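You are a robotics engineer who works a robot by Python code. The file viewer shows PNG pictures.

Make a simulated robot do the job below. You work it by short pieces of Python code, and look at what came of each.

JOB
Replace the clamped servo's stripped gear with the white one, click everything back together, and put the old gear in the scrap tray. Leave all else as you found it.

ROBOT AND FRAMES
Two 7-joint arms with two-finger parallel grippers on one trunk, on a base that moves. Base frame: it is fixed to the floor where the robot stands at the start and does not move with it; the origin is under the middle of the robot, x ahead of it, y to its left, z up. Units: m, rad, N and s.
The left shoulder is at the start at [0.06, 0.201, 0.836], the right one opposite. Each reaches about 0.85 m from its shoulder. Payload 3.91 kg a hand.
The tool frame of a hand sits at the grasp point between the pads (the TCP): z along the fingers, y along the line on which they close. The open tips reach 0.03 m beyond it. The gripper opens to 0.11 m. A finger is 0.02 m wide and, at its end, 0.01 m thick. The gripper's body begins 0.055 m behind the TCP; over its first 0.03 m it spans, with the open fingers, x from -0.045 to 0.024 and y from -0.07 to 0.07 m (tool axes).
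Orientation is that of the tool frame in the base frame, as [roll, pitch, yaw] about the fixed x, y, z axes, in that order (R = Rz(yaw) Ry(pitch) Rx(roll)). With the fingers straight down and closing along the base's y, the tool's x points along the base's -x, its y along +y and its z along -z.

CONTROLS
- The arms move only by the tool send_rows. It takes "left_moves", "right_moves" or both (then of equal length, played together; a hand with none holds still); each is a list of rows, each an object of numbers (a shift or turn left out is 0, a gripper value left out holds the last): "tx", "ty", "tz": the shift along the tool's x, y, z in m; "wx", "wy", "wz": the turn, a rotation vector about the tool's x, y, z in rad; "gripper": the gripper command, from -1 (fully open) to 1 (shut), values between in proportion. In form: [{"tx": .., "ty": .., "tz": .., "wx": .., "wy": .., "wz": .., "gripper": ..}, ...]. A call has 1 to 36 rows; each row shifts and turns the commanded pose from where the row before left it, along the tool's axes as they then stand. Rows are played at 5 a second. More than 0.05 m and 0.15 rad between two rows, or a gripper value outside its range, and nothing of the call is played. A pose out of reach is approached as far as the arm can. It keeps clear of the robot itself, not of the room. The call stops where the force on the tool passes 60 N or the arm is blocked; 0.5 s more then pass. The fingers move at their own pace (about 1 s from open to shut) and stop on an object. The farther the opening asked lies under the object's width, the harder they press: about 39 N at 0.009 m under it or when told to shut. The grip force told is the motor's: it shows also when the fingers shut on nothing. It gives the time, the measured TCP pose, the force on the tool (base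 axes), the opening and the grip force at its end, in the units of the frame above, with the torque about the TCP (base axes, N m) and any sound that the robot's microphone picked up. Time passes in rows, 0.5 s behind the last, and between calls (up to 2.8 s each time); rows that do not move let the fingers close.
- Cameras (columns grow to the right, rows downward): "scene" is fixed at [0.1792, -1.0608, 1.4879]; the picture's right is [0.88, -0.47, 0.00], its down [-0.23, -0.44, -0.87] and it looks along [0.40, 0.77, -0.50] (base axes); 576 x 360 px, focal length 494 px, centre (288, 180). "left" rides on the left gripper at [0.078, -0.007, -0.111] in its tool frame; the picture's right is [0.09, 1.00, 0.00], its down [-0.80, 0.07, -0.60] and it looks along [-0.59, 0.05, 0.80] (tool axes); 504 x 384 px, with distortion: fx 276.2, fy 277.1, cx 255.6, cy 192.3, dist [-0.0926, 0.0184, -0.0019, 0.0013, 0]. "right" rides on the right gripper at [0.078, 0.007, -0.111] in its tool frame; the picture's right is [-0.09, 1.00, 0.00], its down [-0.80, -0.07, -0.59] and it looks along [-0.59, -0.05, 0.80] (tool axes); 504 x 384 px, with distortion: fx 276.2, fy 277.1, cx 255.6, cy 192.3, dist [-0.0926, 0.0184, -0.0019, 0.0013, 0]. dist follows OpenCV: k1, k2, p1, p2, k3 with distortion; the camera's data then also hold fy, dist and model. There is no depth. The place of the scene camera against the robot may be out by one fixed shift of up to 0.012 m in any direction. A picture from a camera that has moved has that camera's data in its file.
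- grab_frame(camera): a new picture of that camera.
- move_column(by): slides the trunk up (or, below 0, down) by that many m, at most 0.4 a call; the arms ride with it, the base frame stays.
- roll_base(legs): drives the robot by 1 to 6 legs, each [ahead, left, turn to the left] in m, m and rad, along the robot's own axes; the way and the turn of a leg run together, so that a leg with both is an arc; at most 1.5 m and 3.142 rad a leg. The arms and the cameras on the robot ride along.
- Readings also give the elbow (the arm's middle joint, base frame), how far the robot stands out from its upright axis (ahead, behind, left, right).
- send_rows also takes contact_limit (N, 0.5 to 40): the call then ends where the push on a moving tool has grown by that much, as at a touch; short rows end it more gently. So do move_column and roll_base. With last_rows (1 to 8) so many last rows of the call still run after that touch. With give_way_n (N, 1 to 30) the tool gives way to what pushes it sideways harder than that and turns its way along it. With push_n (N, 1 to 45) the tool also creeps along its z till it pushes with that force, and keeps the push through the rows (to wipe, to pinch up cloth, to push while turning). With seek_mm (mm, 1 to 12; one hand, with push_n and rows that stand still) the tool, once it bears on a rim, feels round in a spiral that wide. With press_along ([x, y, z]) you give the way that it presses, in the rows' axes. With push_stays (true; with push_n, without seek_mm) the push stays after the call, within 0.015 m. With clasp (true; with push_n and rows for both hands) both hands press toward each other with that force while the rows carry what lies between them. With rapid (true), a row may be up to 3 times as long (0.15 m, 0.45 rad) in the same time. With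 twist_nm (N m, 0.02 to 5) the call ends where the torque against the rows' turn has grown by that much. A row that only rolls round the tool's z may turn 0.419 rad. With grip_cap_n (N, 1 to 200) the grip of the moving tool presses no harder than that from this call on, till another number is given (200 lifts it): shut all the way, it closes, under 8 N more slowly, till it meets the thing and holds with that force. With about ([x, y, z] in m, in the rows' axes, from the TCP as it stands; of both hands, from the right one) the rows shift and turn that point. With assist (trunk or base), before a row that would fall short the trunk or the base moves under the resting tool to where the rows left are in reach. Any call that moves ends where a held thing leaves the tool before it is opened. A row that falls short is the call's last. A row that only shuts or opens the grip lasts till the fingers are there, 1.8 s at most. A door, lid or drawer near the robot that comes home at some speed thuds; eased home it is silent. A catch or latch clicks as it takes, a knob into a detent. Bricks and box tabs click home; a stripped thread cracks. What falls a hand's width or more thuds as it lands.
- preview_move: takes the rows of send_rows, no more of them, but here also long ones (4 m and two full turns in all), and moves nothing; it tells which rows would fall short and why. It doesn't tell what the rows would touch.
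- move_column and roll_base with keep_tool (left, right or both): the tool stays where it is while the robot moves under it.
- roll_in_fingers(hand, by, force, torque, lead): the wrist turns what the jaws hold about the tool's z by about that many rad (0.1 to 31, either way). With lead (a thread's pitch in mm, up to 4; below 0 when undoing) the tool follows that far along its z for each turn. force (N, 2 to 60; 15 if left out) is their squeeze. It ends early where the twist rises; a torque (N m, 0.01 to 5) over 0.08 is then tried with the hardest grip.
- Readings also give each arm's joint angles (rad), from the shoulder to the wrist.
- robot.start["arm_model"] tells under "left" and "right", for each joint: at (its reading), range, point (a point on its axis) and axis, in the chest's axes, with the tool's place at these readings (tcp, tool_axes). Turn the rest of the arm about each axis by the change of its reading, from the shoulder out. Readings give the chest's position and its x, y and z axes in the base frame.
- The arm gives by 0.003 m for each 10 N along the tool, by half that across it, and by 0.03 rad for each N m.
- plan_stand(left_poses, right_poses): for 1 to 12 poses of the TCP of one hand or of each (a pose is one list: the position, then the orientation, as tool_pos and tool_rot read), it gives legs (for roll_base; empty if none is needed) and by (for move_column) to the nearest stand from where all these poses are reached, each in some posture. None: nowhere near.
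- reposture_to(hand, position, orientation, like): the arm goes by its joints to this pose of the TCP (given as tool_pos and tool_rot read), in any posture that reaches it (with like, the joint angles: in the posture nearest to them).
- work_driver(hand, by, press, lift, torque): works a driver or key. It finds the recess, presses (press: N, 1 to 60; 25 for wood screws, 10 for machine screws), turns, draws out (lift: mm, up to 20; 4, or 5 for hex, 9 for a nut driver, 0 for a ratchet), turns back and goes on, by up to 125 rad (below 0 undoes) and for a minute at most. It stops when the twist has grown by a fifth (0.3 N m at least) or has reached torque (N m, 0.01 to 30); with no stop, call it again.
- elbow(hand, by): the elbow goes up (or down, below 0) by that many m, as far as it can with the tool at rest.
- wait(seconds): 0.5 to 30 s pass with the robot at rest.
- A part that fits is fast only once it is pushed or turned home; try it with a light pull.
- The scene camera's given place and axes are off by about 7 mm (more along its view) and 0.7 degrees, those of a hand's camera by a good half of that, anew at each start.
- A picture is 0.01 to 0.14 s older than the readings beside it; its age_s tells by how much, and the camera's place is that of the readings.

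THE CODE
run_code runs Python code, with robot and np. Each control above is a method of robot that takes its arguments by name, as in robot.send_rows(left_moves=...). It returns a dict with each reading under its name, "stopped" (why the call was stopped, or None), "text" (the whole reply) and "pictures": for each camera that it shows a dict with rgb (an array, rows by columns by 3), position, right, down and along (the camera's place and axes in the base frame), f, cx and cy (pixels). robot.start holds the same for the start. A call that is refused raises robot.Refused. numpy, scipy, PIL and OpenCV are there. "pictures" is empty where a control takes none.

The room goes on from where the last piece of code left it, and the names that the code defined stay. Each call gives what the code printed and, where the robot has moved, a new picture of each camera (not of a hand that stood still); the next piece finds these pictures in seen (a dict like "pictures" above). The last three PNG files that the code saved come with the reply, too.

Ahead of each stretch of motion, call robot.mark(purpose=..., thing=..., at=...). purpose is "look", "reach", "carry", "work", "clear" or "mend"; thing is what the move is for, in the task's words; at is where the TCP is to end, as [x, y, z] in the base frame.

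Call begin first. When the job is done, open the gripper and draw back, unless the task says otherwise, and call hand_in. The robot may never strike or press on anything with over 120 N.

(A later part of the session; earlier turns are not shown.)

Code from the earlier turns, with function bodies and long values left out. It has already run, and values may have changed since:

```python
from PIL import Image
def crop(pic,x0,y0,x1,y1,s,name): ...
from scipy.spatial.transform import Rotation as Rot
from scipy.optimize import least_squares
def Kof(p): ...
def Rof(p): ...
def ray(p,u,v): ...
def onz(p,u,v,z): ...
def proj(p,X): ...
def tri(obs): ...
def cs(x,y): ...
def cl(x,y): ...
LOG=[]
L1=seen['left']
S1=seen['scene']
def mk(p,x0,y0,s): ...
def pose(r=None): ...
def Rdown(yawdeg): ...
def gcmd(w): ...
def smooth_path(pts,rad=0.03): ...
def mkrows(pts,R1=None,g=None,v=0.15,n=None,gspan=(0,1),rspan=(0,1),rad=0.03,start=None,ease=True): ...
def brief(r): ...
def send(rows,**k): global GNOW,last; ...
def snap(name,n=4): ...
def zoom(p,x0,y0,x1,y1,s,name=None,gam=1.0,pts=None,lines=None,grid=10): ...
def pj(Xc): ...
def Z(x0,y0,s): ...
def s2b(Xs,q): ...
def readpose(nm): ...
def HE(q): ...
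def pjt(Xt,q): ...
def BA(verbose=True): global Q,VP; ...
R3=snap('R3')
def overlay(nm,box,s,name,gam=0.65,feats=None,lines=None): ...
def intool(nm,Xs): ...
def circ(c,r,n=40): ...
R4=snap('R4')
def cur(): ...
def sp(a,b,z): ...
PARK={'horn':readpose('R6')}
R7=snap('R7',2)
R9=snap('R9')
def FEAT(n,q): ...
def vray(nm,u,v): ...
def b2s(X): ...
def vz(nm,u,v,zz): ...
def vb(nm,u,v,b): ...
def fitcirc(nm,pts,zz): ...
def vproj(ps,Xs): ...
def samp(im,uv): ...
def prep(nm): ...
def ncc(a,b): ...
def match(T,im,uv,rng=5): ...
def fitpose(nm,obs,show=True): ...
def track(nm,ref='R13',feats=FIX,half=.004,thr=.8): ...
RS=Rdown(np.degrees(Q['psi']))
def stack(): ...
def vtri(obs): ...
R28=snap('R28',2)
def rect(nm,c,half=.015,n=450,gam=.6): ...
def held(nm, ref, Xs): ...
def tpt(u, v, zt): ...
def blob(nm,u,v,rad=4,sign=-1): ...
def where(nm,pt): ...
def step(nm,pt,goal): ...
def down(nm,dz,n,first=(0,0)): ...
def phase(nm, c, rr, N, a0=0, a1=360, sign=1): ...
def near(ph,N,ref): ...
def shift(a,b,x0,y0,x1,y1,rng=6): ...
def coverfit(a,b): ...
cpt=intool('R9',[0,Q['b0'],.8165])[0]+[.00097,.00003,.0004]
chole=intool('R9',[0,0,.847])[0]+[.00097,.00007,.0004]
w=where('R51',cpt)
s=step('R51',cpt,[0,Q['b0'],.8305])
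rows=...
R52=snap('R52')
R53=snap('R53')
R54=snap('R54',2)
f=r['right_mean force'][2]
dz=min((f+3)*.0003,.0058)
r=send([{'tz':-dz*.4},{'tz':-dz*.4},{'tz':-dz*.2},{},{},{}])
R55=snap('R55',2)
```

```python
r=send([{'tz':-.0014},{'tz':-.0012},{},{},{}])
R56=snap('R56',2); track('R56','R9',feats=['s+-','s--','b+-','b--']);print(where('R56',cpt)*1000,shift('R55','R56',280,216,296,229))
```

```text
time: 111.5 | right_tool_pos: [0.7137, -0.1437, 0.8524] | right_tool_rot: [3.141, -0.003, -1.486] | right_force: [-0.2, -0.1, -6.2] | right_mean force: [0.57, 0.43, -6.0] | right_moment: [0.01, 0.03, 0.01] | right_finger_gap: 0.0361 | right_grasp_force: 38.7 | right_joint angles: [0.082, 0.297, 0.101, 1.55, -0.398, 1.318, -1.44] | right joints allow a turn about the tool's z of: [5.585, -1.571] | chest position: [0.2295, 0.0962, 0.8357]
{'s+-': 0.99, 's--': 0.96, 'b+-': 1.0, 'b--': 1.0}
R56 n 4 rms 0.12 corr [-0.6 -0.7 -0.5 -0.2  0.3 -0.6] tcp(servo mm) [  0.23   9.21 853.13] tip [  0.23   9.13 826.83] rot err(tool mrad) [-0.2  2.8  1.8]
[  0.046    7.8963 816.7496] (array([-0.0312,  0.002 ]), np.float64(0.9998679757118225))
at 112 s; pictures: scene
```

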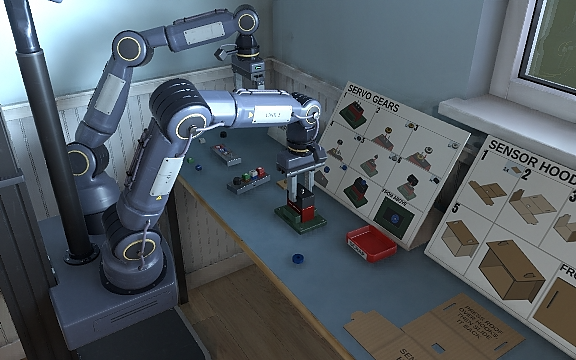

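```python
robot.mark(purpose="clear",thing="servo cover",at=list(VP['R56'][0]))
r=send([{'gripper':gcmd(0.05)}])
R57=snap('R57',2);track('R57','R9',feats=['s+-','s--','b+-','b--'])
tgt=PARK['horn'][0]+[0,0.0003,0]
robot.mark(purpose="reach",thing="servo horn",at=list(tgt))
st=VP['R57']
rows=mkrows([st[0]+[0,0,0.055],sp(-0.055,-0.06,0.91),tgt+[0,0,0.05],tgt],None,g=gcmd(.038),gspan=(.45,.75),v=0.13,start=st,rad=0.025)
r=send(rows);print(tgt)
R58=snap('R58'); print(readpose('R58')[0],(RS.inv()*readpose('R58')[1]).as_rotvec())
Image.fromarray(np.hstack([zoom(R7,215,120,295,195,8,None,.6),zoom(R58,215,120,295,195,8,None,.6)])).save('b.png')
print(shift('R7','R58',234,135,275,185))
```

```text
time: 112.7 | right_tool_pos: [0.7138, -0.1437, 0.8527] | right_tool_rot: [3.141, -0.003, -1.486] | right_force: [0.8, 0.7, 0.3] | right_mean force: [-0.38, 0.02, -0.44] | right_moment: [0.02, 0.01, -0.01] | right_finger_gap: 0.0501 | right_grasp_force: 0.0 | right_joint angles: [0.084, 0.298, 0.101, 1.548, -0.398, 1.319, -1.442] | right joints allow a turn about the tool's z of: [5.585, -1.571] | chest position: [0.2292, 0.0963, 0.8357]
{'s+-': 0.99, 's--': 0.97, 'b+-': 1.0, 'b--': 1.0}
R57 n 4 rms 0.11 corr [-0.6 -0.7 -0.4 -0.2  0.3 -0.8] tcp(servo mm) [  0.34   9.21 853.51] tip [  0.33   9.14 827.21] rot err(tool mrad) [-0.3  2.5  2. ]
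time: 115.5 | right_tool_pos: [0.624, -0.292, 0.7944] | right_tool_rot: [3.139, -0.005, -1.486] | right_force: [0.6, 0.0, 0.3] | right_moment: [0.01, 0.02, 0.02] | right_finger_gap: 0.038 | right_grasp_force: 0.0 | right_joint angles: [0.377, 0.119, -0.101, 1.794, -0.344, 1.087, -1.899] | right joints allow a turn about the tool's z of: [4.887, -1.047] | chest position: [0.229, 0.0961, 0.8357]
[ 0.6242 -0.2902  0.794 ]
[ 0.6237 -0.2915  0.7951] [-0.0032  0.0046 -0.0001]
(array([-0.4095, -1.3374]), np.float64(0.9942132830619812))
at 115 s; pictures: scene, right, b.png
```

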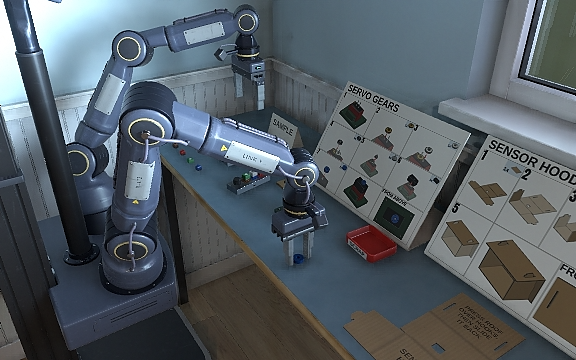

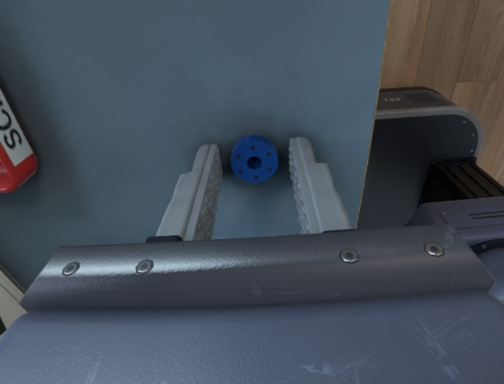

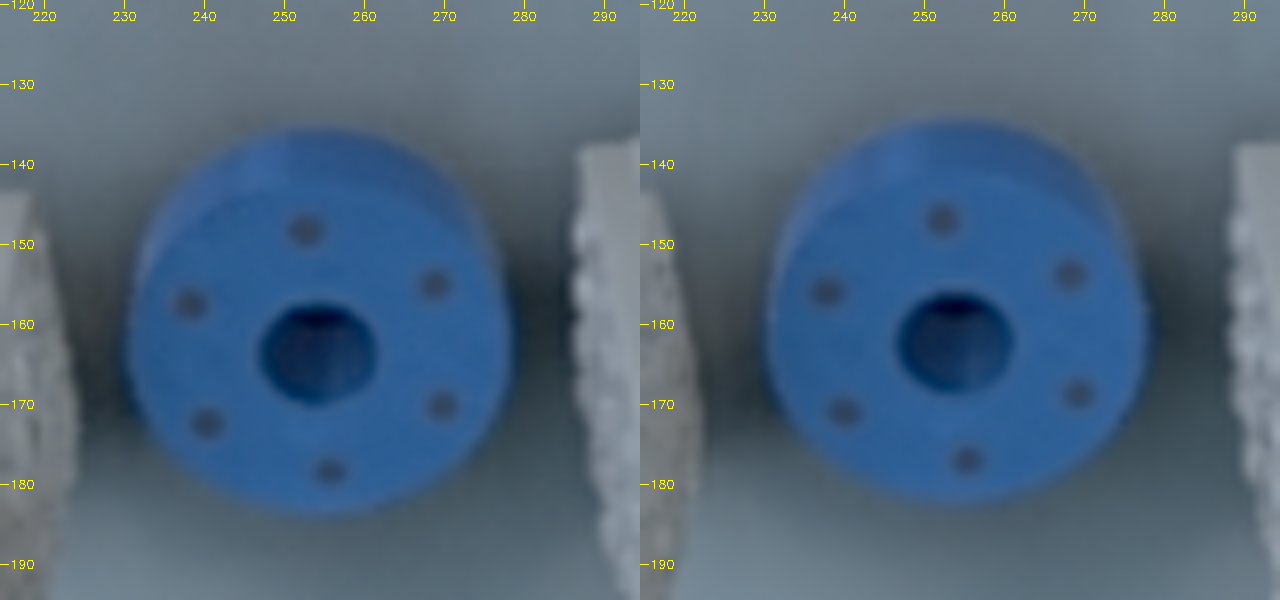

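```python
r=send([{'ty':-.0002,'tz':.0012,'gripper':gcmd(0.032)},{'gripper':1.0},{}],grip_cap_n=40)
R59=snap('R59'); st=readpose('R59');print(st[0],shift('R6','R59',236,135,273,185))
def hornfit(nm):
    uv=[]
    X0=intool('R4',[FEAT('d%d'%i,Q) for i in range(6)]);c=X0.mean(0)
    g=shift('R6',nm,236,143,273,182)[0]
    for u,v in pjt(X0,Q): uv.append(blob(nm,u+g[0],v+g[1],3.5))
    uv=np.array(uv)
    f=lambda d:np.r_[((pjt(Rot.from_rotvec(d[3:]).apply(X0-c)+c+d[:3],Q)-uv)/.07).ravel(),d/np.array([.005,.005,.002,.02,.03,.1])]
    s=least_squares(f,np.zeros(6),x_scale=1e-3);print(nm,'horn top in tool',((c+s.x[:3])*1000).round(2),'rot',(s.x[3:]*1000).round(0),'shift',g);return c+s.x[:3]
for n in ('R4','R5','R6','R59'):hornfit(n)
robot.mark(purpose="carry",thing="servo horn",at=list(VP['R4'][0]))
tgt=VP['R4'][0]+[0,0,0.0145]
rows=mkrows([st[0]+[0,0,0.07],sp(-0.05,-0.06,0.908),tgt+[0,0,0.016],tgt],None,v=0.12,start=st,rad=0.03)
r=send(rows);print(tgt)
R60=snap('R60'); track('R60','R4',feats=['s+-','s--','b+-','b--','m+-','m--','c+-','c--']);hornfit('R60')
print('ref',b2s(VP['R4'][0])*1000,(RS.inv()*VP['R4'][1]).as_rotvec()*1000)
zoom(R60,205,85,305,205,8,'b.png',.6)
```

```text
time: 116.5 | right_tool_pos: [0.625, -0.2915, 0.7948] | right_tool_rot: [-3.139, -0.005, -1.484] | right_force: [-0.6, -0.3, -0.1] | right_mean force: [-0.12, -0.51, -0.02] | right_moment: [0.01, 0.0, 0.0] | right_finger_gap: 0.0237 | right_grasp_force: 39.0 | right_joint angles: [0.377, 0.119, -0.103, 1.798, -0.344, 1.08, -1.897] | right joints allow a turn about the tool's z of: [4.887, -1.047] | chest position: [0.229, 0.0961, 0.8357]
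[ 0.6245 -0.2914  0.7947] (array([ 0.0395, -0.4229]), np.float64(0.9958935379981995))
R4 horn top in tool [ 1.43  0.28 15.37] rot [ 7. 41.  0.] shift [-0.344  -0.2453]
R5 horn top in tool [ 1.91  0.31 14.56] rot [ 7. 52.  1.] shift [0.0548 0.1663]
R6 horn top in tool [ 1.43  0.29 15.47] rot [ 2. 45.  1.] shift [0. 0.]
R59 horn top in tool [ 1.21  0.25 16.3 ] rot [ 1. 29.  1.] shift [ 0.0416 -0.4458]
time: 119.3 | right_tool_pos: [0.7131, -0.1519, 0.893] | right_tool_rot: [-3.14, -0.008, -1.486] | right_force: [-0.6, 0.2, 0.3] | right_moment: [0.03, -0.02, 0.03] | right_finger_gap: 0.0237 | right_grasp_force: 39.1 | right_joint angles: [0.07, 0.272, 0.105, 1.452, -0.389, 1.438, -1.473] | right joints allow a turn about the tool's z of: [4.712, -1.571] | chest position: [0.2292, 0.0963, 0.8357]
[ 0.7131 -0.1535  0.8929]
{'s+-': 0.99, 's--': 0.96, 'b+-': 1.0, 'b--': 0.99, 'm+-': 0.93, 'm--': 0.96, 'c+-': 0.98, 'c--': 0.97}
R60 n 8 rms 0.38 corr [ 0.3 -0.4 -0.8  0.   0.1  0.1] tcp(servo mm) [  0.19   1.37 892.26] tip [  0.22   1.2  865.97] rot err(tool mrad) [1.3 6.6 0.5]
R60 horn top in tool [ 1.8   0.28 15.25] rot [-6. 43. -2.] shift [-0.0771 -0.5407]
ref [  0.0711  -0.246  878.4248] [ 0.3992 -0.4484  0.9518]
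at 119 s; pictures: scene, right, b.png
```

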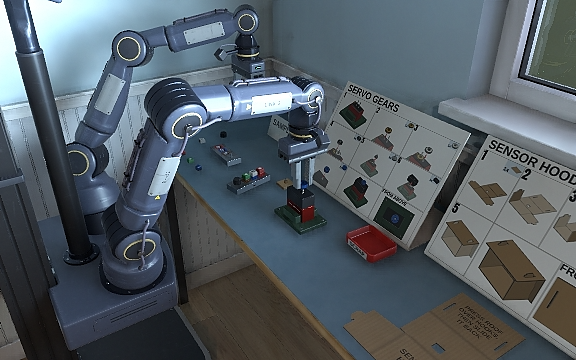

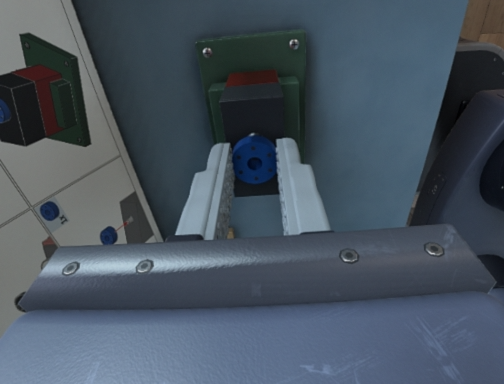

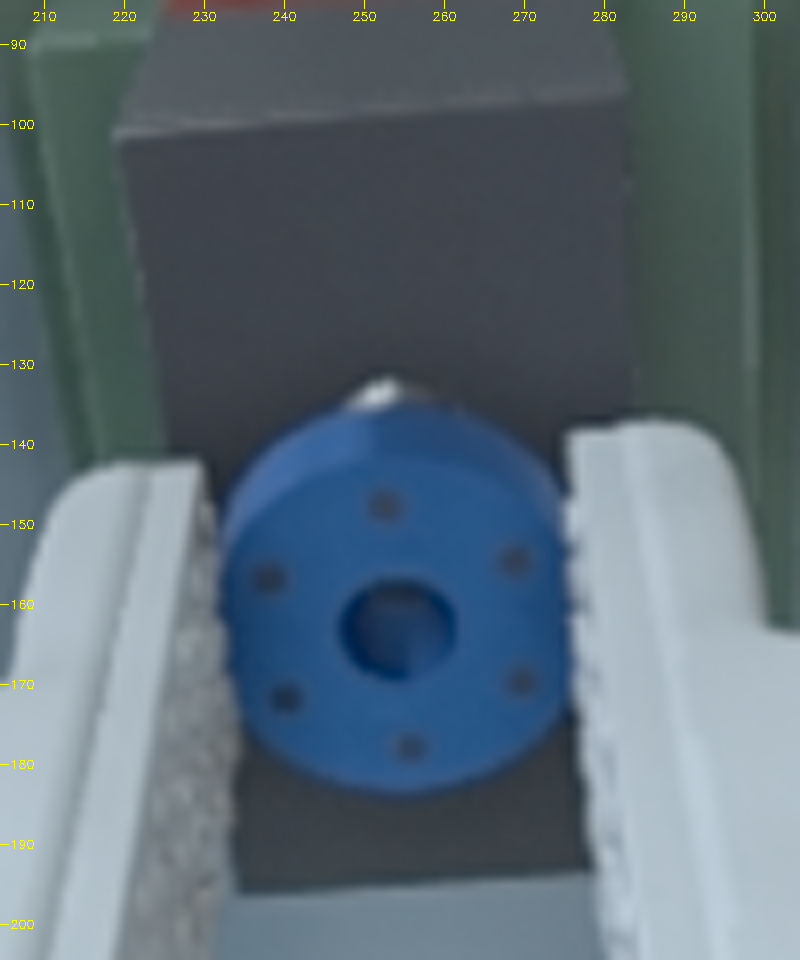

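```python
F4=['s+-','s--','b+-','b--']
hp=np.array([-.00025,.00015,.030])
print(where('R60',hp)*1000);track('R60','R4',feats=F4);print(where('R60',hp)*1000)
s=step('R60',hp,[0,0.0001,.8595]);print(s)
r=send([{k:v/2 for k,v in s.items()}]*2)
R61=snap('R61'); track('R61','R4',feats=F4+['c+-','c--']);print(where('R61',hp)*1000);track('R61','R4',feats=F4);print(where('R61',hp)*1000)
```

```text
[  0.0772   1.4208 862.2629]
{'s+-': 0.99, 's--': 0.96, 'b+-': 1.0, 'b--': 0.99}
R60 n 4 rms 0.08 corr [ 0.2 -0.4 -0.2 -0.2 -0.2  0.1] tcp(servo mm) [  0.15   1.36 892.95] tip [  0.19   1.18 866.65] rot err(tool mrad) [1.5 6.9 0.6]
[  0.0447   1.4059 862.9469]
{'tx': 0.0012823102577404467, 'ty': 4.955897041984859e-05, 'tz': 0.0034557297917930108}
time: 119.9 | right_tool_pos: [0.7129, -0.1531, 0.8896] | right_tool_rot: [3.141, -0.008, -1.486] | right_force: [-0.2, 0.4, 0.2] | right_moment: [0.04, -0.04, 0.01] | right_finger_gap: 0.0237 | right_grasp_force: 38.8 | right_joint angles: [0.075, 0.274, 0.103, 1.459, -0.389, 1.429, -1.477] | right joints allow a turn about the tool's z of: [4.712, -1.571] | chest position: [0.2293, 0.0963, 0.8357]
{'s+-': 0.98, 's--': 0.96, 'b+-': 1.0, 'b--': 1.0, 'c+-': 0.99, 'c--': 0.98}
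R61 n 6 rms 0.11 corr [ 1.   0.2 -0.2  0.1 -0.1  0.9] tcp(servo mm) [  0.3   -0.38 889.36] tip [  0.29  -0.55 863.06] rot err(tool mrad) [-0.3  6.6 -0.3]
[  0.1377  -0.3249 859.3582]
{'s+-': 0.98, 's--': 0.96, 'b+-': 1.0, 'b--': 1.0}
R61 n 4 rms 0.11 corr [ 0.9  0.2 -0.1  0.1 -0.6  0.7] tcp(servo mm) [  0.22  -0.39 889.44] tip [  0.22  -0.56 863.14] rot err(tool mrad) [ 0.1  6.6 -0.1]
[  0.0714  -0.3395 859.4408]
at 120 s; pictures: scene, right
```

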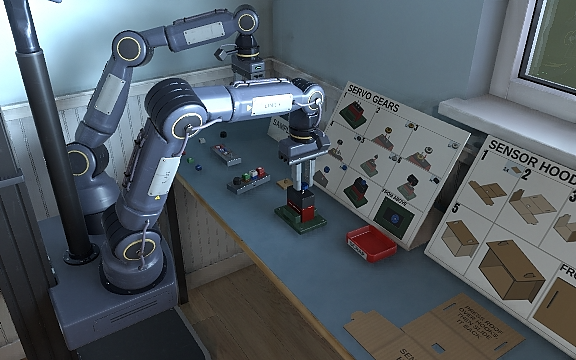

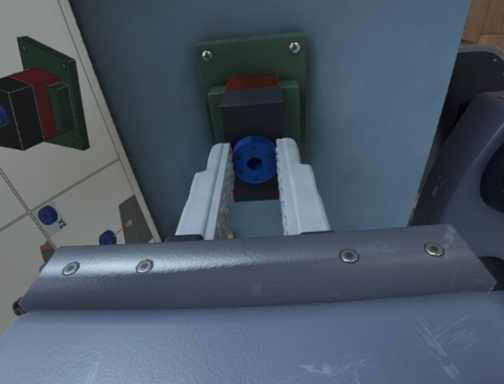

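```python
robot.mark(purpose="work",thing="servo horn",at=list(VP['R4'][0]))
r=send(down('R61',.0015,12,(-.0001,.0003)),contact_limit=9)
R62=snap('R62'); track('R62','R4',feats=F4+['c+-','c--']);print(where('R62',hp)*1000,shift('R61','R62',236,143,273,182),shift('R61','R62',240,133,268,152))
Image.fromarray(np.hstack([zoom(R4,210,95,295,215,7,None,.6),zoom(R62,210,95,295,215,7,None,.6)])).save('b.png')
```

```text
time: 122.7 | right_tool_pos: [0.7123, -0.1546, 0.8786] | right_tool_rot: [3.141, -0.008, -1.486] | right_force: [0.3, -0.1, 0.7] | right_moment: [0.01, 0.01, -0.02] | right_finger_gap: 0.0237 | right_grasp_force: 39.2 | right_joint angles: [0.08, 0.279, 0.099, 1.484, -0.391, 1.396, -1.473] | right joints allow a turn about the tool's z of: [4.712, -1.571] | chest position: [0.2292, 0.0963, 0.8356] | heard: snap | stopped in row 11 (right hand): the force on the tool changed by as much as was asked; the commanded pose now lies on the row's line, as far along as the tool got
{'s+-': 0.98, 's--': 0.96, 'b+-': 1.0, 'b--': 1.0, 'c+-': 0.99, 'c--': 0.99}
R62 n 6 rms 0.08 corr [0.8 1.2 0.1 0.6 0.4 0.4] tcp(servo mm) [  0.54   0.13 878.99] tip [  0.54  -0.05 852.69] rot err(tool mrad) [-0.1  7.   0.1]
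[  0.3882   0.171  848.9849] (array([-0.2733, -0.1494]), np.float64(0.7874037027359009)) (array([-0.2751,  0.1051]), np.float64(0.9777572751045227))
at 123 s; pictures: scene, right, b.png
```

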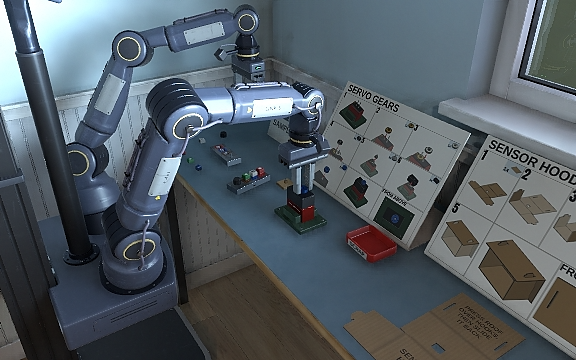

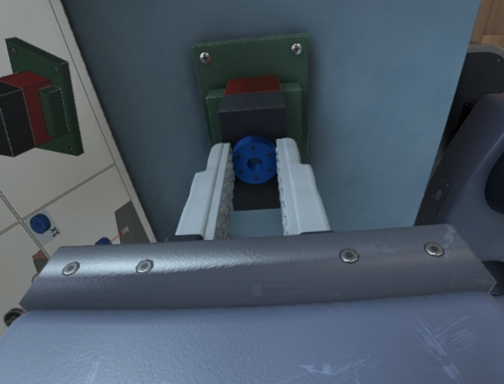

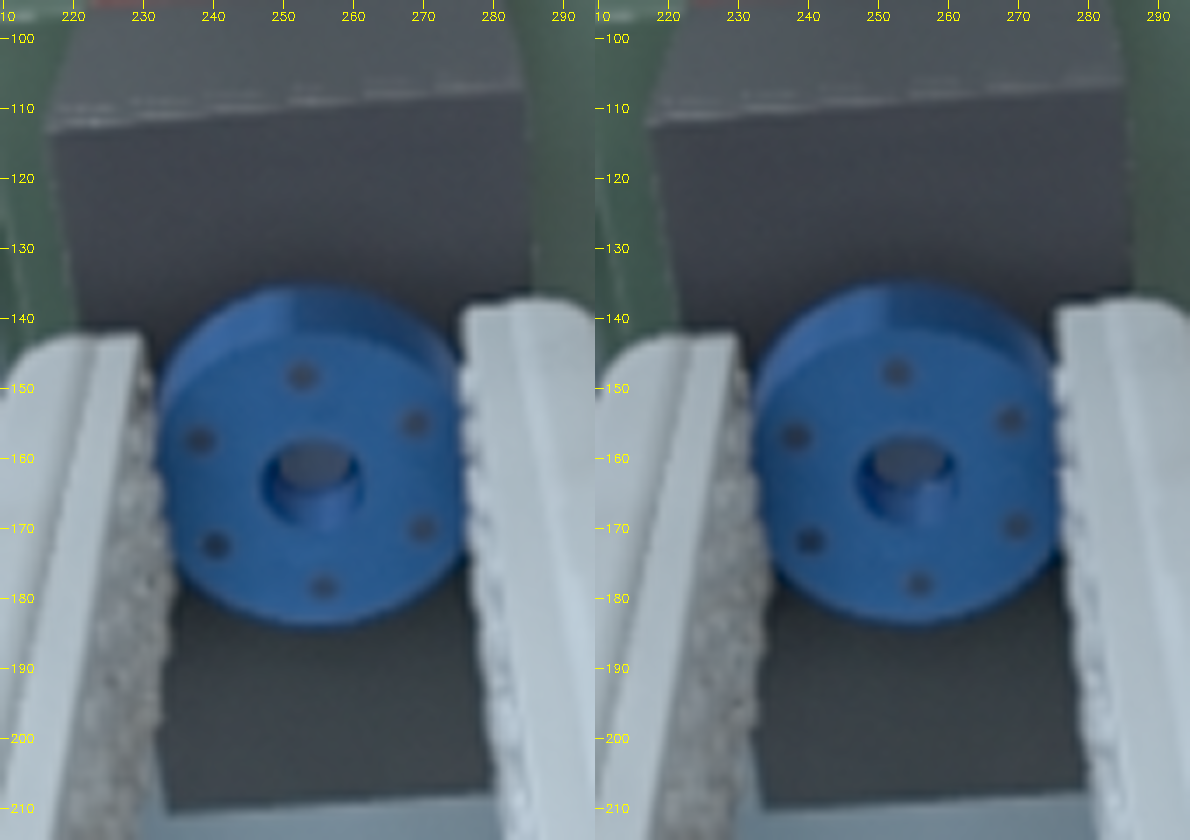

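```python
r=send([{'tz':-.0007},{'tz':-.0006},{},{},{}])
R63=snap('R63',2); track('R63','R4',feats=F4+['c+-','c--']);print(where('R63',hp)*1000,shift('R62','R63',236,143,273,182))
```

```text
time: 123.8 | right_tool_pos: [0.7134, -0.1532, 0.8784] | right_tool_rot: [3.141, -0.008, -1.486] | right_force: [0.2, -0.3, -1.5] | right_mean force: [-0.17, -0.03, -1.2] | right_moment: [-0.02, 0.0, 0.0] | right_finger_gap: 0.0237 | right_grasp_force: 38.6 | right_joint angles: [0.08, 0.279, 0.099, 1.484, -0.391, 1.398, -1.473] | right joints allow a turn about the tool's z of: [4.712, -1.571] | chest position: [0.2293, 0.0962, 0.8357]
{'s+-': 0.97, 's--': 0.99, 'b+-': 1.0, 'b--': 1.0, 'c+-': 0.96, 'c--': 0.99}
R63 n 6 rms 0.11 corr [0.2 0.6 0.1 0.3 0.2 0.3] tcp(servo mm) [  0.48   0.25 879.14] tip [  0.48   0.07 852.84] rot err(tool mrad) [0.  7.  0.1]
[  0.3273   0.2915 849.1357] (array([0.0201, 0.023 ]), np.float64(0.9980234503746033))
at 124 s; pictures: scene
```

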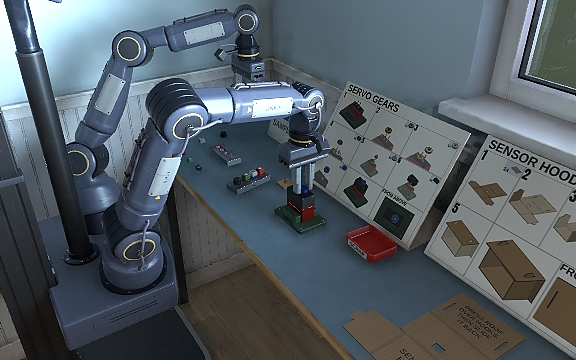

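```python
robot.mark(purpose="clear",thing="servo horn",at=list(VP['R63'][0]))
r=send([{'gripper':gcmd(0.037)}])
R64=snap('R64'); track('R64','R4',feats=F4+['c+-','c--'])
for ref in ('R3',):
    A=prep(ref);B=prep('R64');g=np.linspace(-.012,.012,40)
    for nm,c in (('horn',[0,0,Q['zh']]),):
        G=np.array([[x,y,0] for x in g for y in g])+c;print(nm,match(samp(A,vproj(VP[ref],G)),B,vproj(VP['R64'],G)))
tgt=PARK['old'][0]+[0,0,0.0003]
robot.mark(purpose="reach",thing="stripped gear",at=list(tgt))
st=VP['R64']
rows=mkrows([st[0]+[0,0,0.033],tgt+[0,0,0.112],tgt],None,v=0.12,start=st,rad=0.04)
r=send(rows);print(tgt)
R65=snap('R65'); print(readpose('R65')[0],shift('R28','R65',234,135,275,180))
Image.fromarray(np.hstack([zoom(R3,205,65,300,215,6,None,.6),zoom(R64,205,65,300,215,6,None,.6)])).save('a.png')
Image.fromarray(np.hstack([zoom(R28,215,120,295,195,8,None,.6),zoom(R65,215,120,295,195,8,None,.6)])).save('b.png')
```

```text
time: 124.6 | right_tool_pos: [0.7135, -0.1532, 0.8787] | right_tool_rot: [3.141, -0.005, -1.486] | right_force: [0.1, -0.2, 0.1] | right_mean force: [-0.1, -0.11, -0.71] | right_moment: [0.03, -0.01, -0.02] | right_finger_gap: 0.0369 | right_grasp_force: 0.0 | right_joint angles: [0.08, 0.279, 0.099, 1.48, -0.389, 1.4, -1.473] | right joints allow a turn about the tool's z of: [4.712, -1.571] | chest position: [0.2292, 0.0963, 0.8358]
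{'s+-': 0.98, 's--': 0.98, 'b+-': 1.0, 'b--': 1.0, 'c+-': 0.97, 'c--': 0.99}
R64 n 6 rms 0.11 corr [ 0.3 -0.3  0.5 -1.2  0.5  0.5] tcp(servo mm) [  0.67   0.09 880.07] tip [  0.65  -0.06 853.77] rot err(tool mrad) [-0.9  5.6  0.6]
horn (array([-0.723 ,  0.6001]), np.float64(0.986476719379425))
time: 127.2 | right_tool_pos: [0.7582, -0.0428, 0.7923] | right_tool_rot: [3.14, -0.005, -1.486] | right_force: [-0.5, 0.6, 1.0] | right_moment: [0.0, 0.04, 0.02] | right_finger_gap: 0.0369 | right_grasp_force: 0.1 | right_joint angles: [-0.061, 0.565, 0.131, 1.468, -0.452, 1.213, -1.206] | right joints allow a turn about the tool's z of: [5.236, -1.92] | chest position: [0.2294, 0.0965, 0.8357]
[ 0.7583 -0.0426  0.7926]
[ 0.7586 -0.0428  0.7928] (array([-0.8334,  1.6961]), np.float64(0.9498006701469421))
at 127 s; pictures: scene, right, a.png, b.png
```

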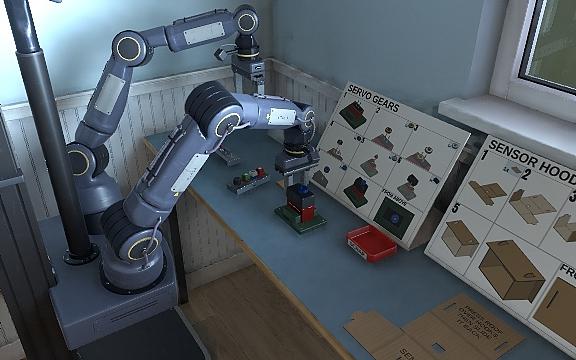

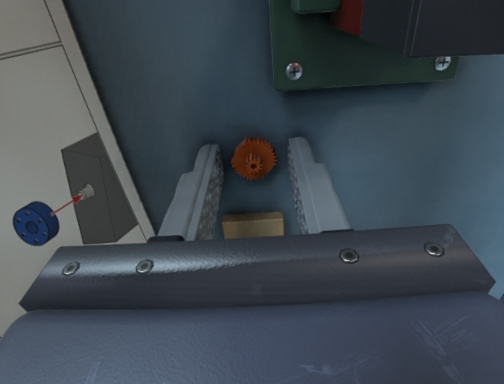

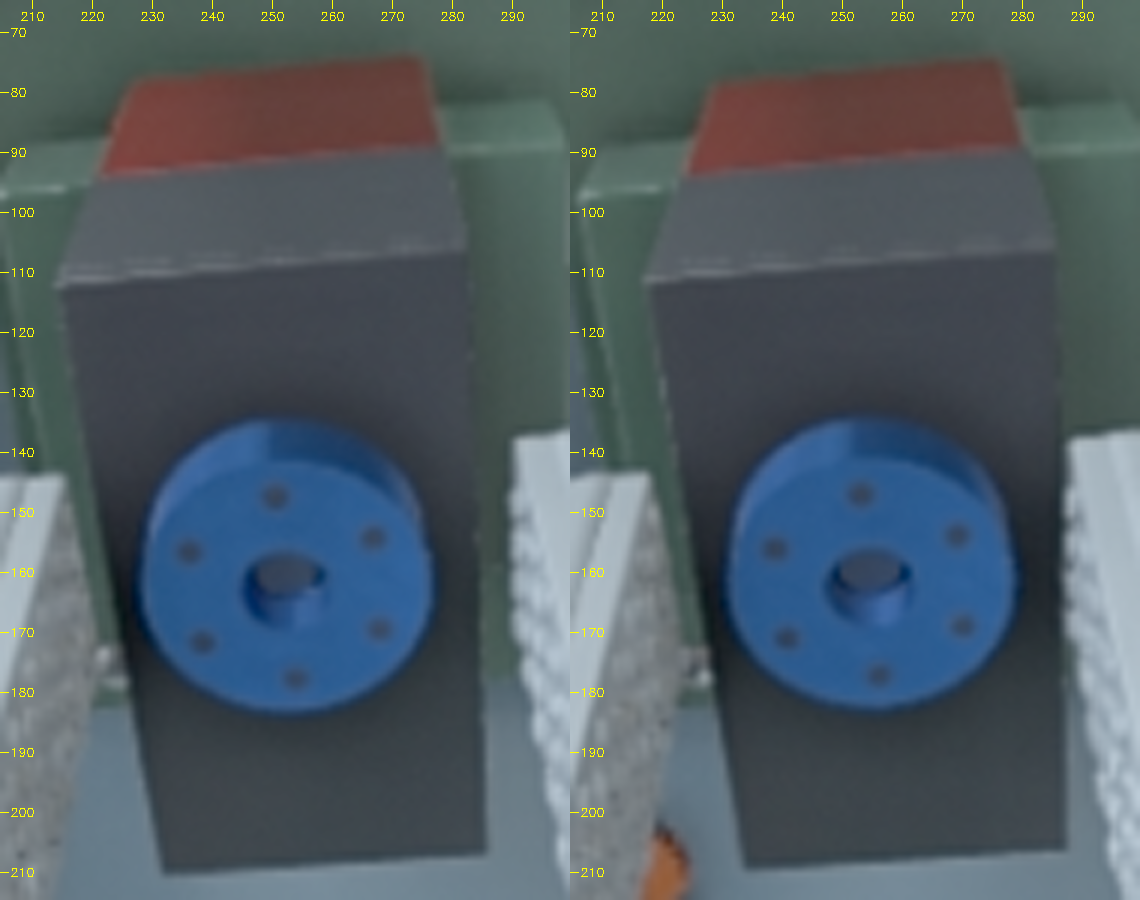

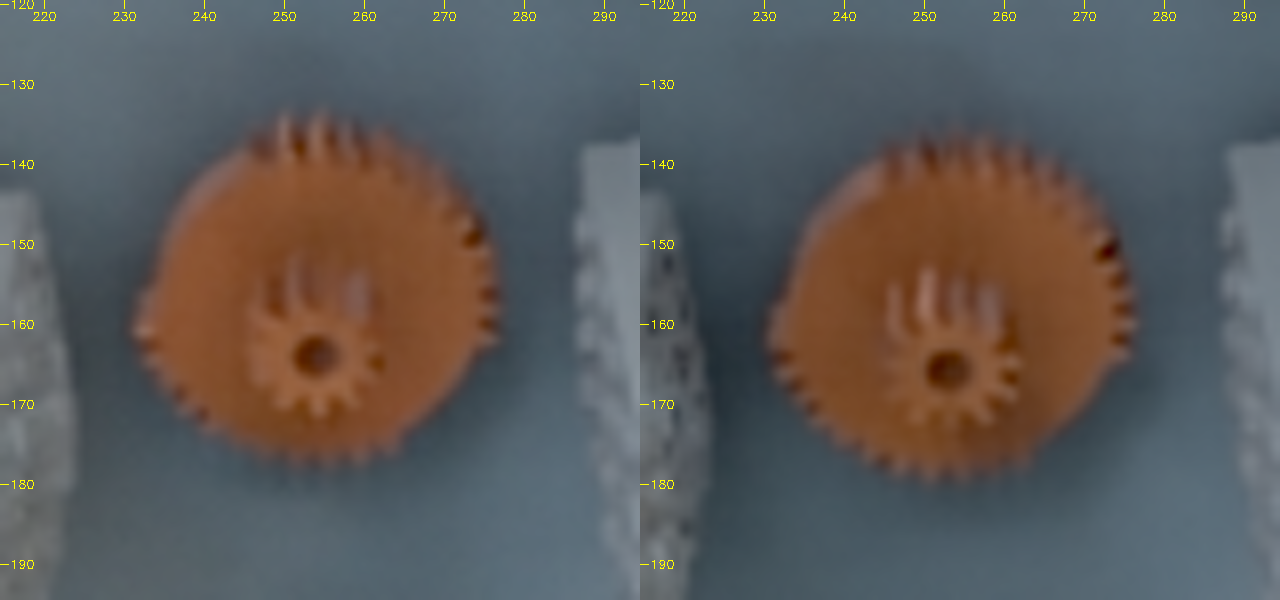

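```python
print('tray',vz('R1',167,225,.785),vz('R1',93,186,.785),vz('R6',37,165,.766))
r=send([{'tx':-.0008,'ty':-.0003,'tz':.0007,'gripper':gcmd(0.031)},{'gripper':1.0},{}],grip_cap_n=18)
assert 0.019<r['right_finger_gap']<0.026
R66=snap('R66',2);st=readpose('R66')
tgt=sp(0.072,-0.178,0.828)
robot.mark(purpose="carry",thing="stripped gear to the scrap tray",at=list(sp(0.072,-0.178,0.795)))
rows=mkrows([st[0]+[0,0,0.108],tgt+[0,0,0.072],tgt],None,v=0.16,start=st,rad=0.05)
pv=robot.preview_move(right_moves=rows)['text'];print(pv);assert pv.startswith('every row')
r=send(rows)
R67=snap('R67',2);print(b2s(readpose('R67')[0]))
zoom(R67,160,40,350,230,5,'a.png',.7)
```

```text
tray [ 0.1132 -0.1333  0.785 ] [ 0.0291 -0.2253  0.785 ] [ 0.0342 -0.1352  0.766 ]
time: 129.0 | right_tool_pos: [0.7581, -0.0414, 0.7924] | right_tool_rot: [3.141, -0.007, -1.484] | right_force: [0.2, -1.2, 0.6] | right_mean force: [0.28, 0.35, 0.26] | right_moment: [0.02, 0.01, 0.02] | right_finger_gap: 0.022 | right_grasp_force: 19.0 | right_joint angles: [-0.065, 0.565, 0.131, 1.468, -0.454, 1.213, -1.201] | right joints allow a turn about the tool's z of: [5.236, -1.92] | chest position: [0.2294, 0.0965, 0.8357]
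every row is in reach
time: 132.5 | right_tool_pos: [0.8007, -0.3244, 0.8257] | right_tool_rot: [3.139, -0.007, -1.484] | right_force: [0.8, 0.3, 0.1] | right_moment: [0.01, -0.02, -0.01] | right_finger_gap: 0.022 | right_grasp_force: 19.0 | right_joint angles: [0.408, 0.607, 0.058, 0.962, -0.37, 1.449, -1.901] | right joints allow a turn about the tool's z of: [5.236, -1.222] | chest position: [0.2295, 0.096, 0.8357]
[ 0.0726 -0.178   0.8269]
at 132 s; pictures: scene, right, a.png
```

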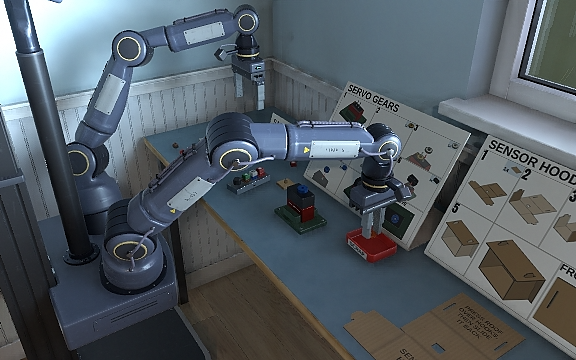

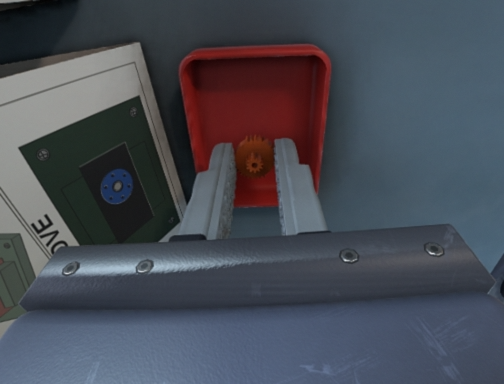

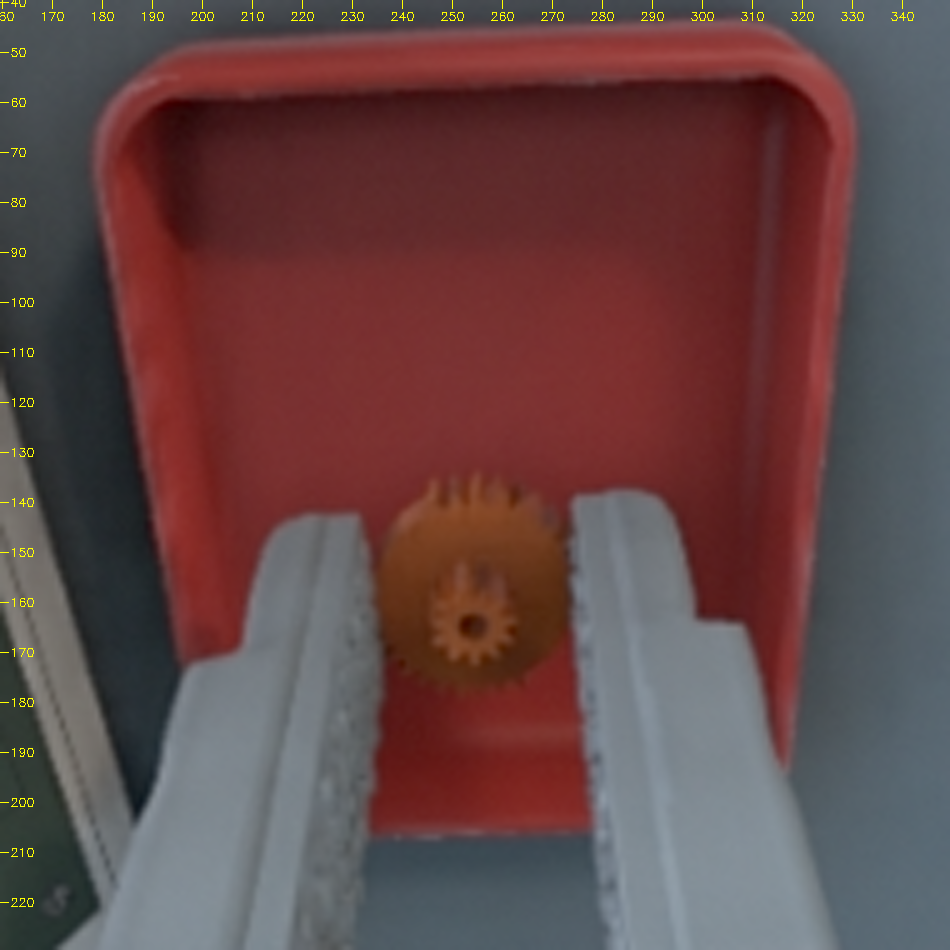

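```python
r=send([{'tz':d} for d in (.004,.005,.005,.005,.004,.003)+(.002,)*7],contact_limit=2.5)
zt=r['right_tool_pos'][2]
assert r['stopped'] and zt<0.801
robot.mark(purpose="clear",thing="stripped gear",at=[0.68,-0.27,0.96])
r=send([{'gripper':gcmd(0.033)}])
st=cur()
rows=mkrows([st[0]+[0,0,0.085],[0.68,-0.27,0.96]],None,g=-1.0,gspan=(.45,.95),v=0.14,start=st,rad=0.04)
r=send(rows)
R68=snap('R68',3)
S=robot.grab_frame(camera='scene')['pictures']['scene']
zoom(R68,20,0,330,245,4,'a.png',.7,grid=0)
Image.fromarray(np.vstack([zoom(S1,160,115,420,280,4,None,.7,grid=0),zoom(S,160,115,420,280,4,None,.7,grid=0)])).save('b.png')
Lf=robot.grab_frame(camera='left')['pictures']['left']
Image.fromarray(np.vstack([zoom(L1,0,0,504,240,2,None,.8,grid=0),zoom(Lf,0,0,504,240,2,None,.8,grid=0)])).save('c.png')
print([l for q in LOG for l in q['text'].split('\n') if 'heard' in l])
```

```text
time: 135.1 | right_tool_pos: [0.7997, -0.3255, 0.7955] | right_tool_rot: [3.141, -0.007, -1.484] | right_force: [0.5, 0.7, 0.4] | right_moment: [0.02, -0.01, 0.02] | right_finger_gap: 0.022 | right_grasp_force: 19.1 | right_joint angles: [0.429, 0.625, 0.054, 1.026, -0.37, 1.363, -1.894] | right joints allow a turn about the tool's z of: [5.411, -1.222] | chest position: [0.2294, 0.096, 0.8357] | stopped in row 10 (right hand): the force on the tool changed by as much as was asked; the commanded pose now lies on the row's line, as far along as the tool got
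time: 135.8 | right_tool_pos: [0.7998, -0.3248, 0.7945] | right_tool_rot: [3.138, -0.004, -1.486] | right_force: [0.9, 0.3, -0.4] | right_mean force: [-0.28, 0.14, 0.6] | right_moment: [0.01, 0.02, -0.04] | right_finger_gap: 0.0331 | right_grasp_force: 0.0 | right_joint angles: [0.428, 0.627, 0.054, 1.025, -0.37, 1.365, -1.892] | right joints allow a turn about the tool's z of: [5.411, -1.222] | chest position: [0.2295, 0.096, 0.8357]
time: 138.3 | right_tool_pos: [0.6799, -0.2706, 0.9583] | right_tool_rot: [-3.141, -0.007, -1.484] | right_force: [0.0, 1.0, -0.3] | right_moment: [0.03, -0.02, 0.02] | right_finger_gap: 0.1098 | right_grasp_force: 0.1 | right_joint angles: [0.295, 0.162, 0.091, 1.262, -0.365, 1.634, -1.805] | right joints allow a turn about the tool's z of: [4.887, -1.222] | chest position: [0.2291, 0.0961, 0.8357]
['heard: pop', 'heard: pop', 'heard: snap', 'heard: snap']
at 138 s; pictures: scene, right, a.png, b.png, c.png
```

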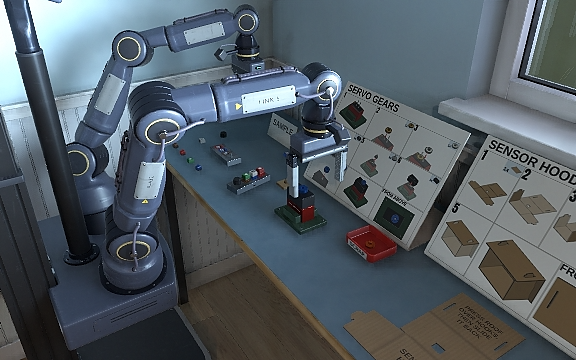

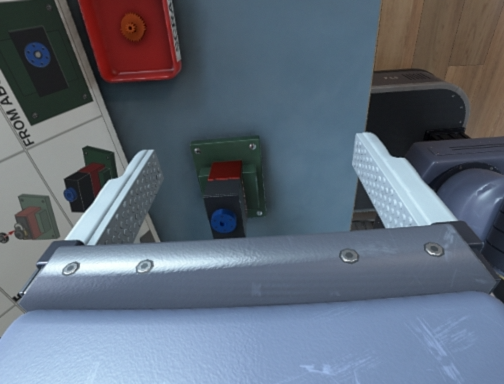

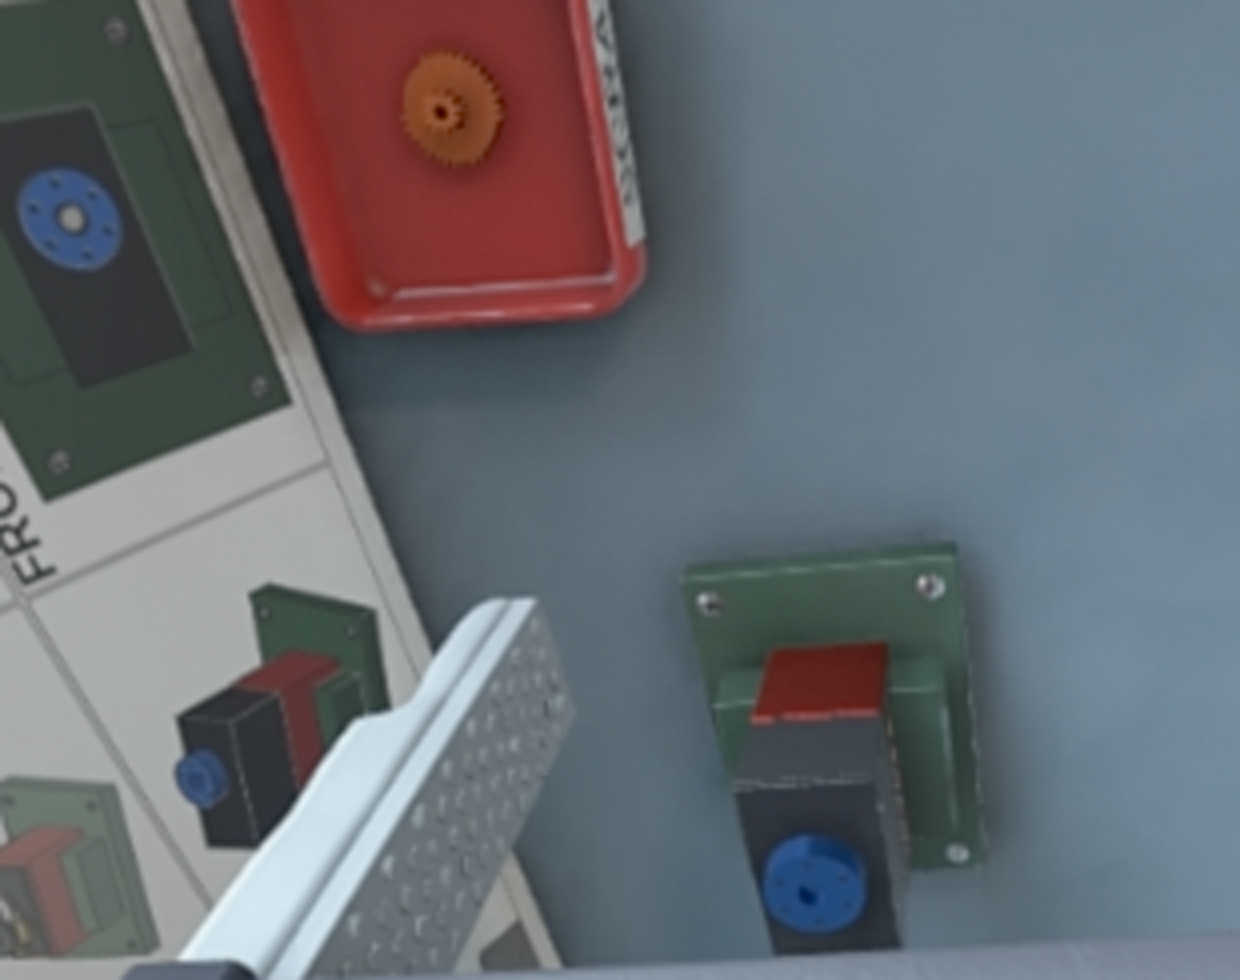

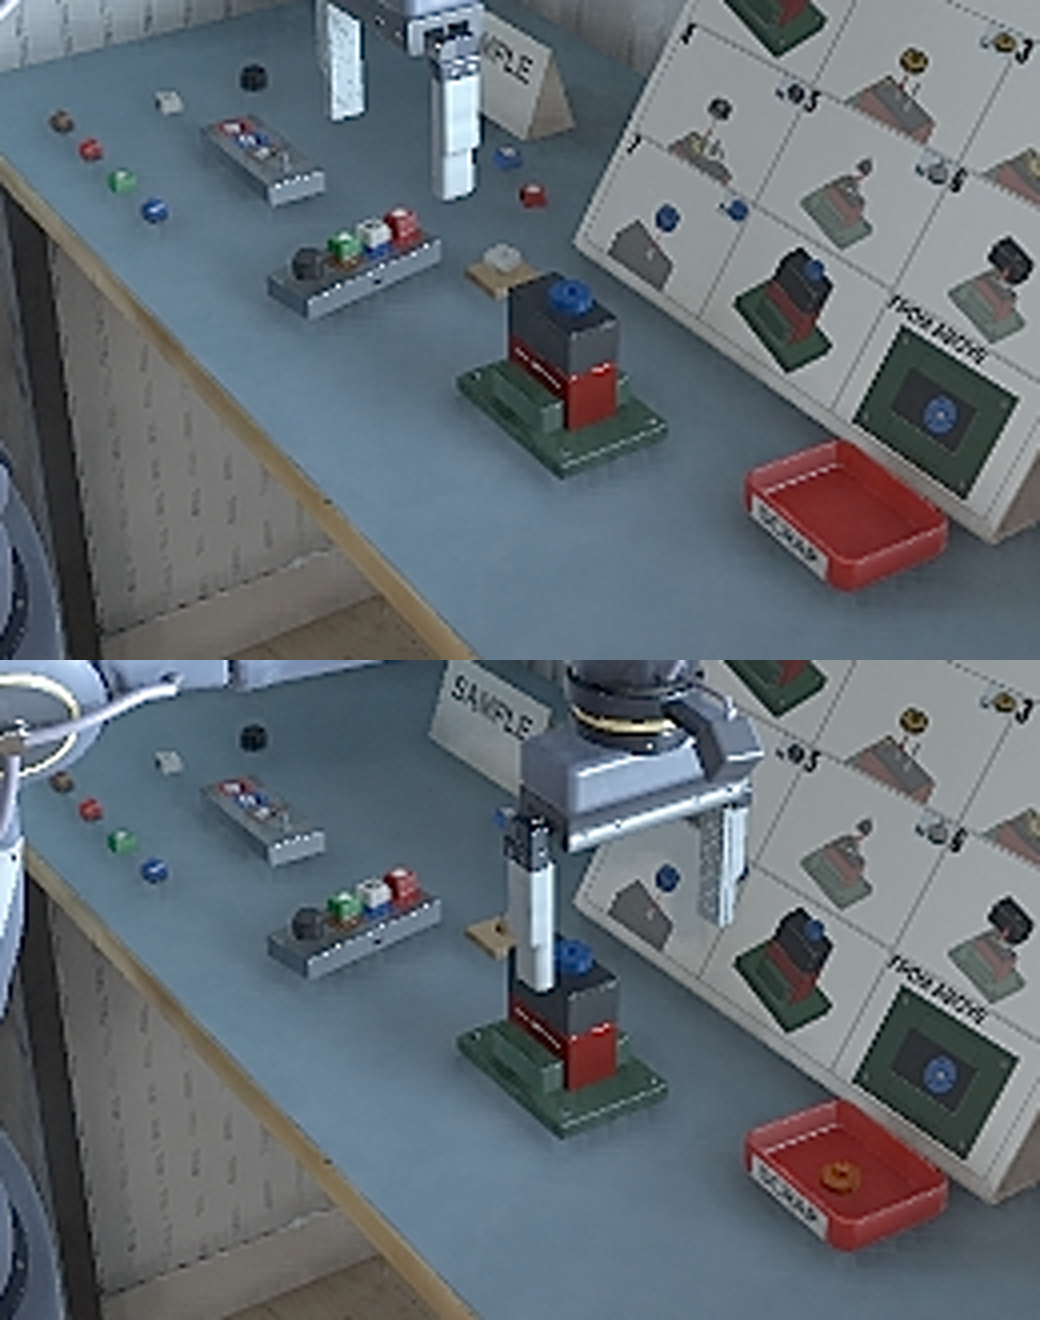

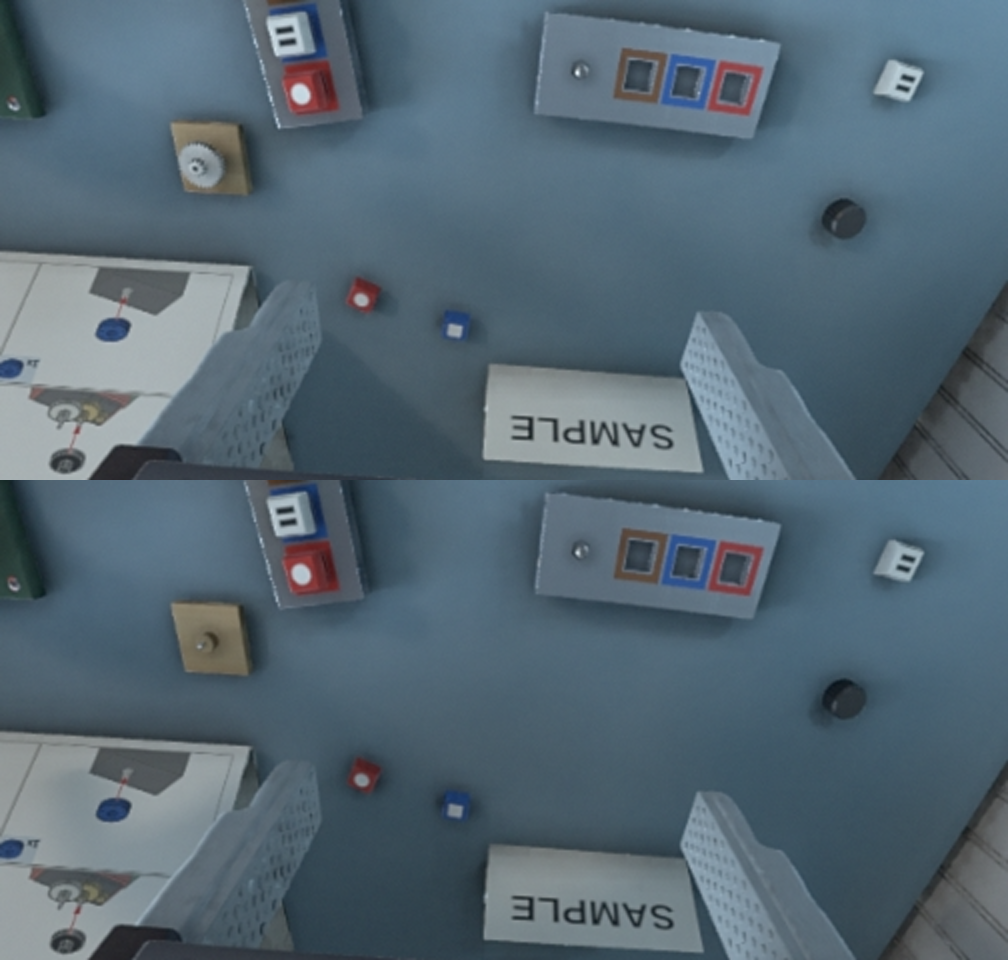

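Request:
hand_in()

```text
Handed in.
```

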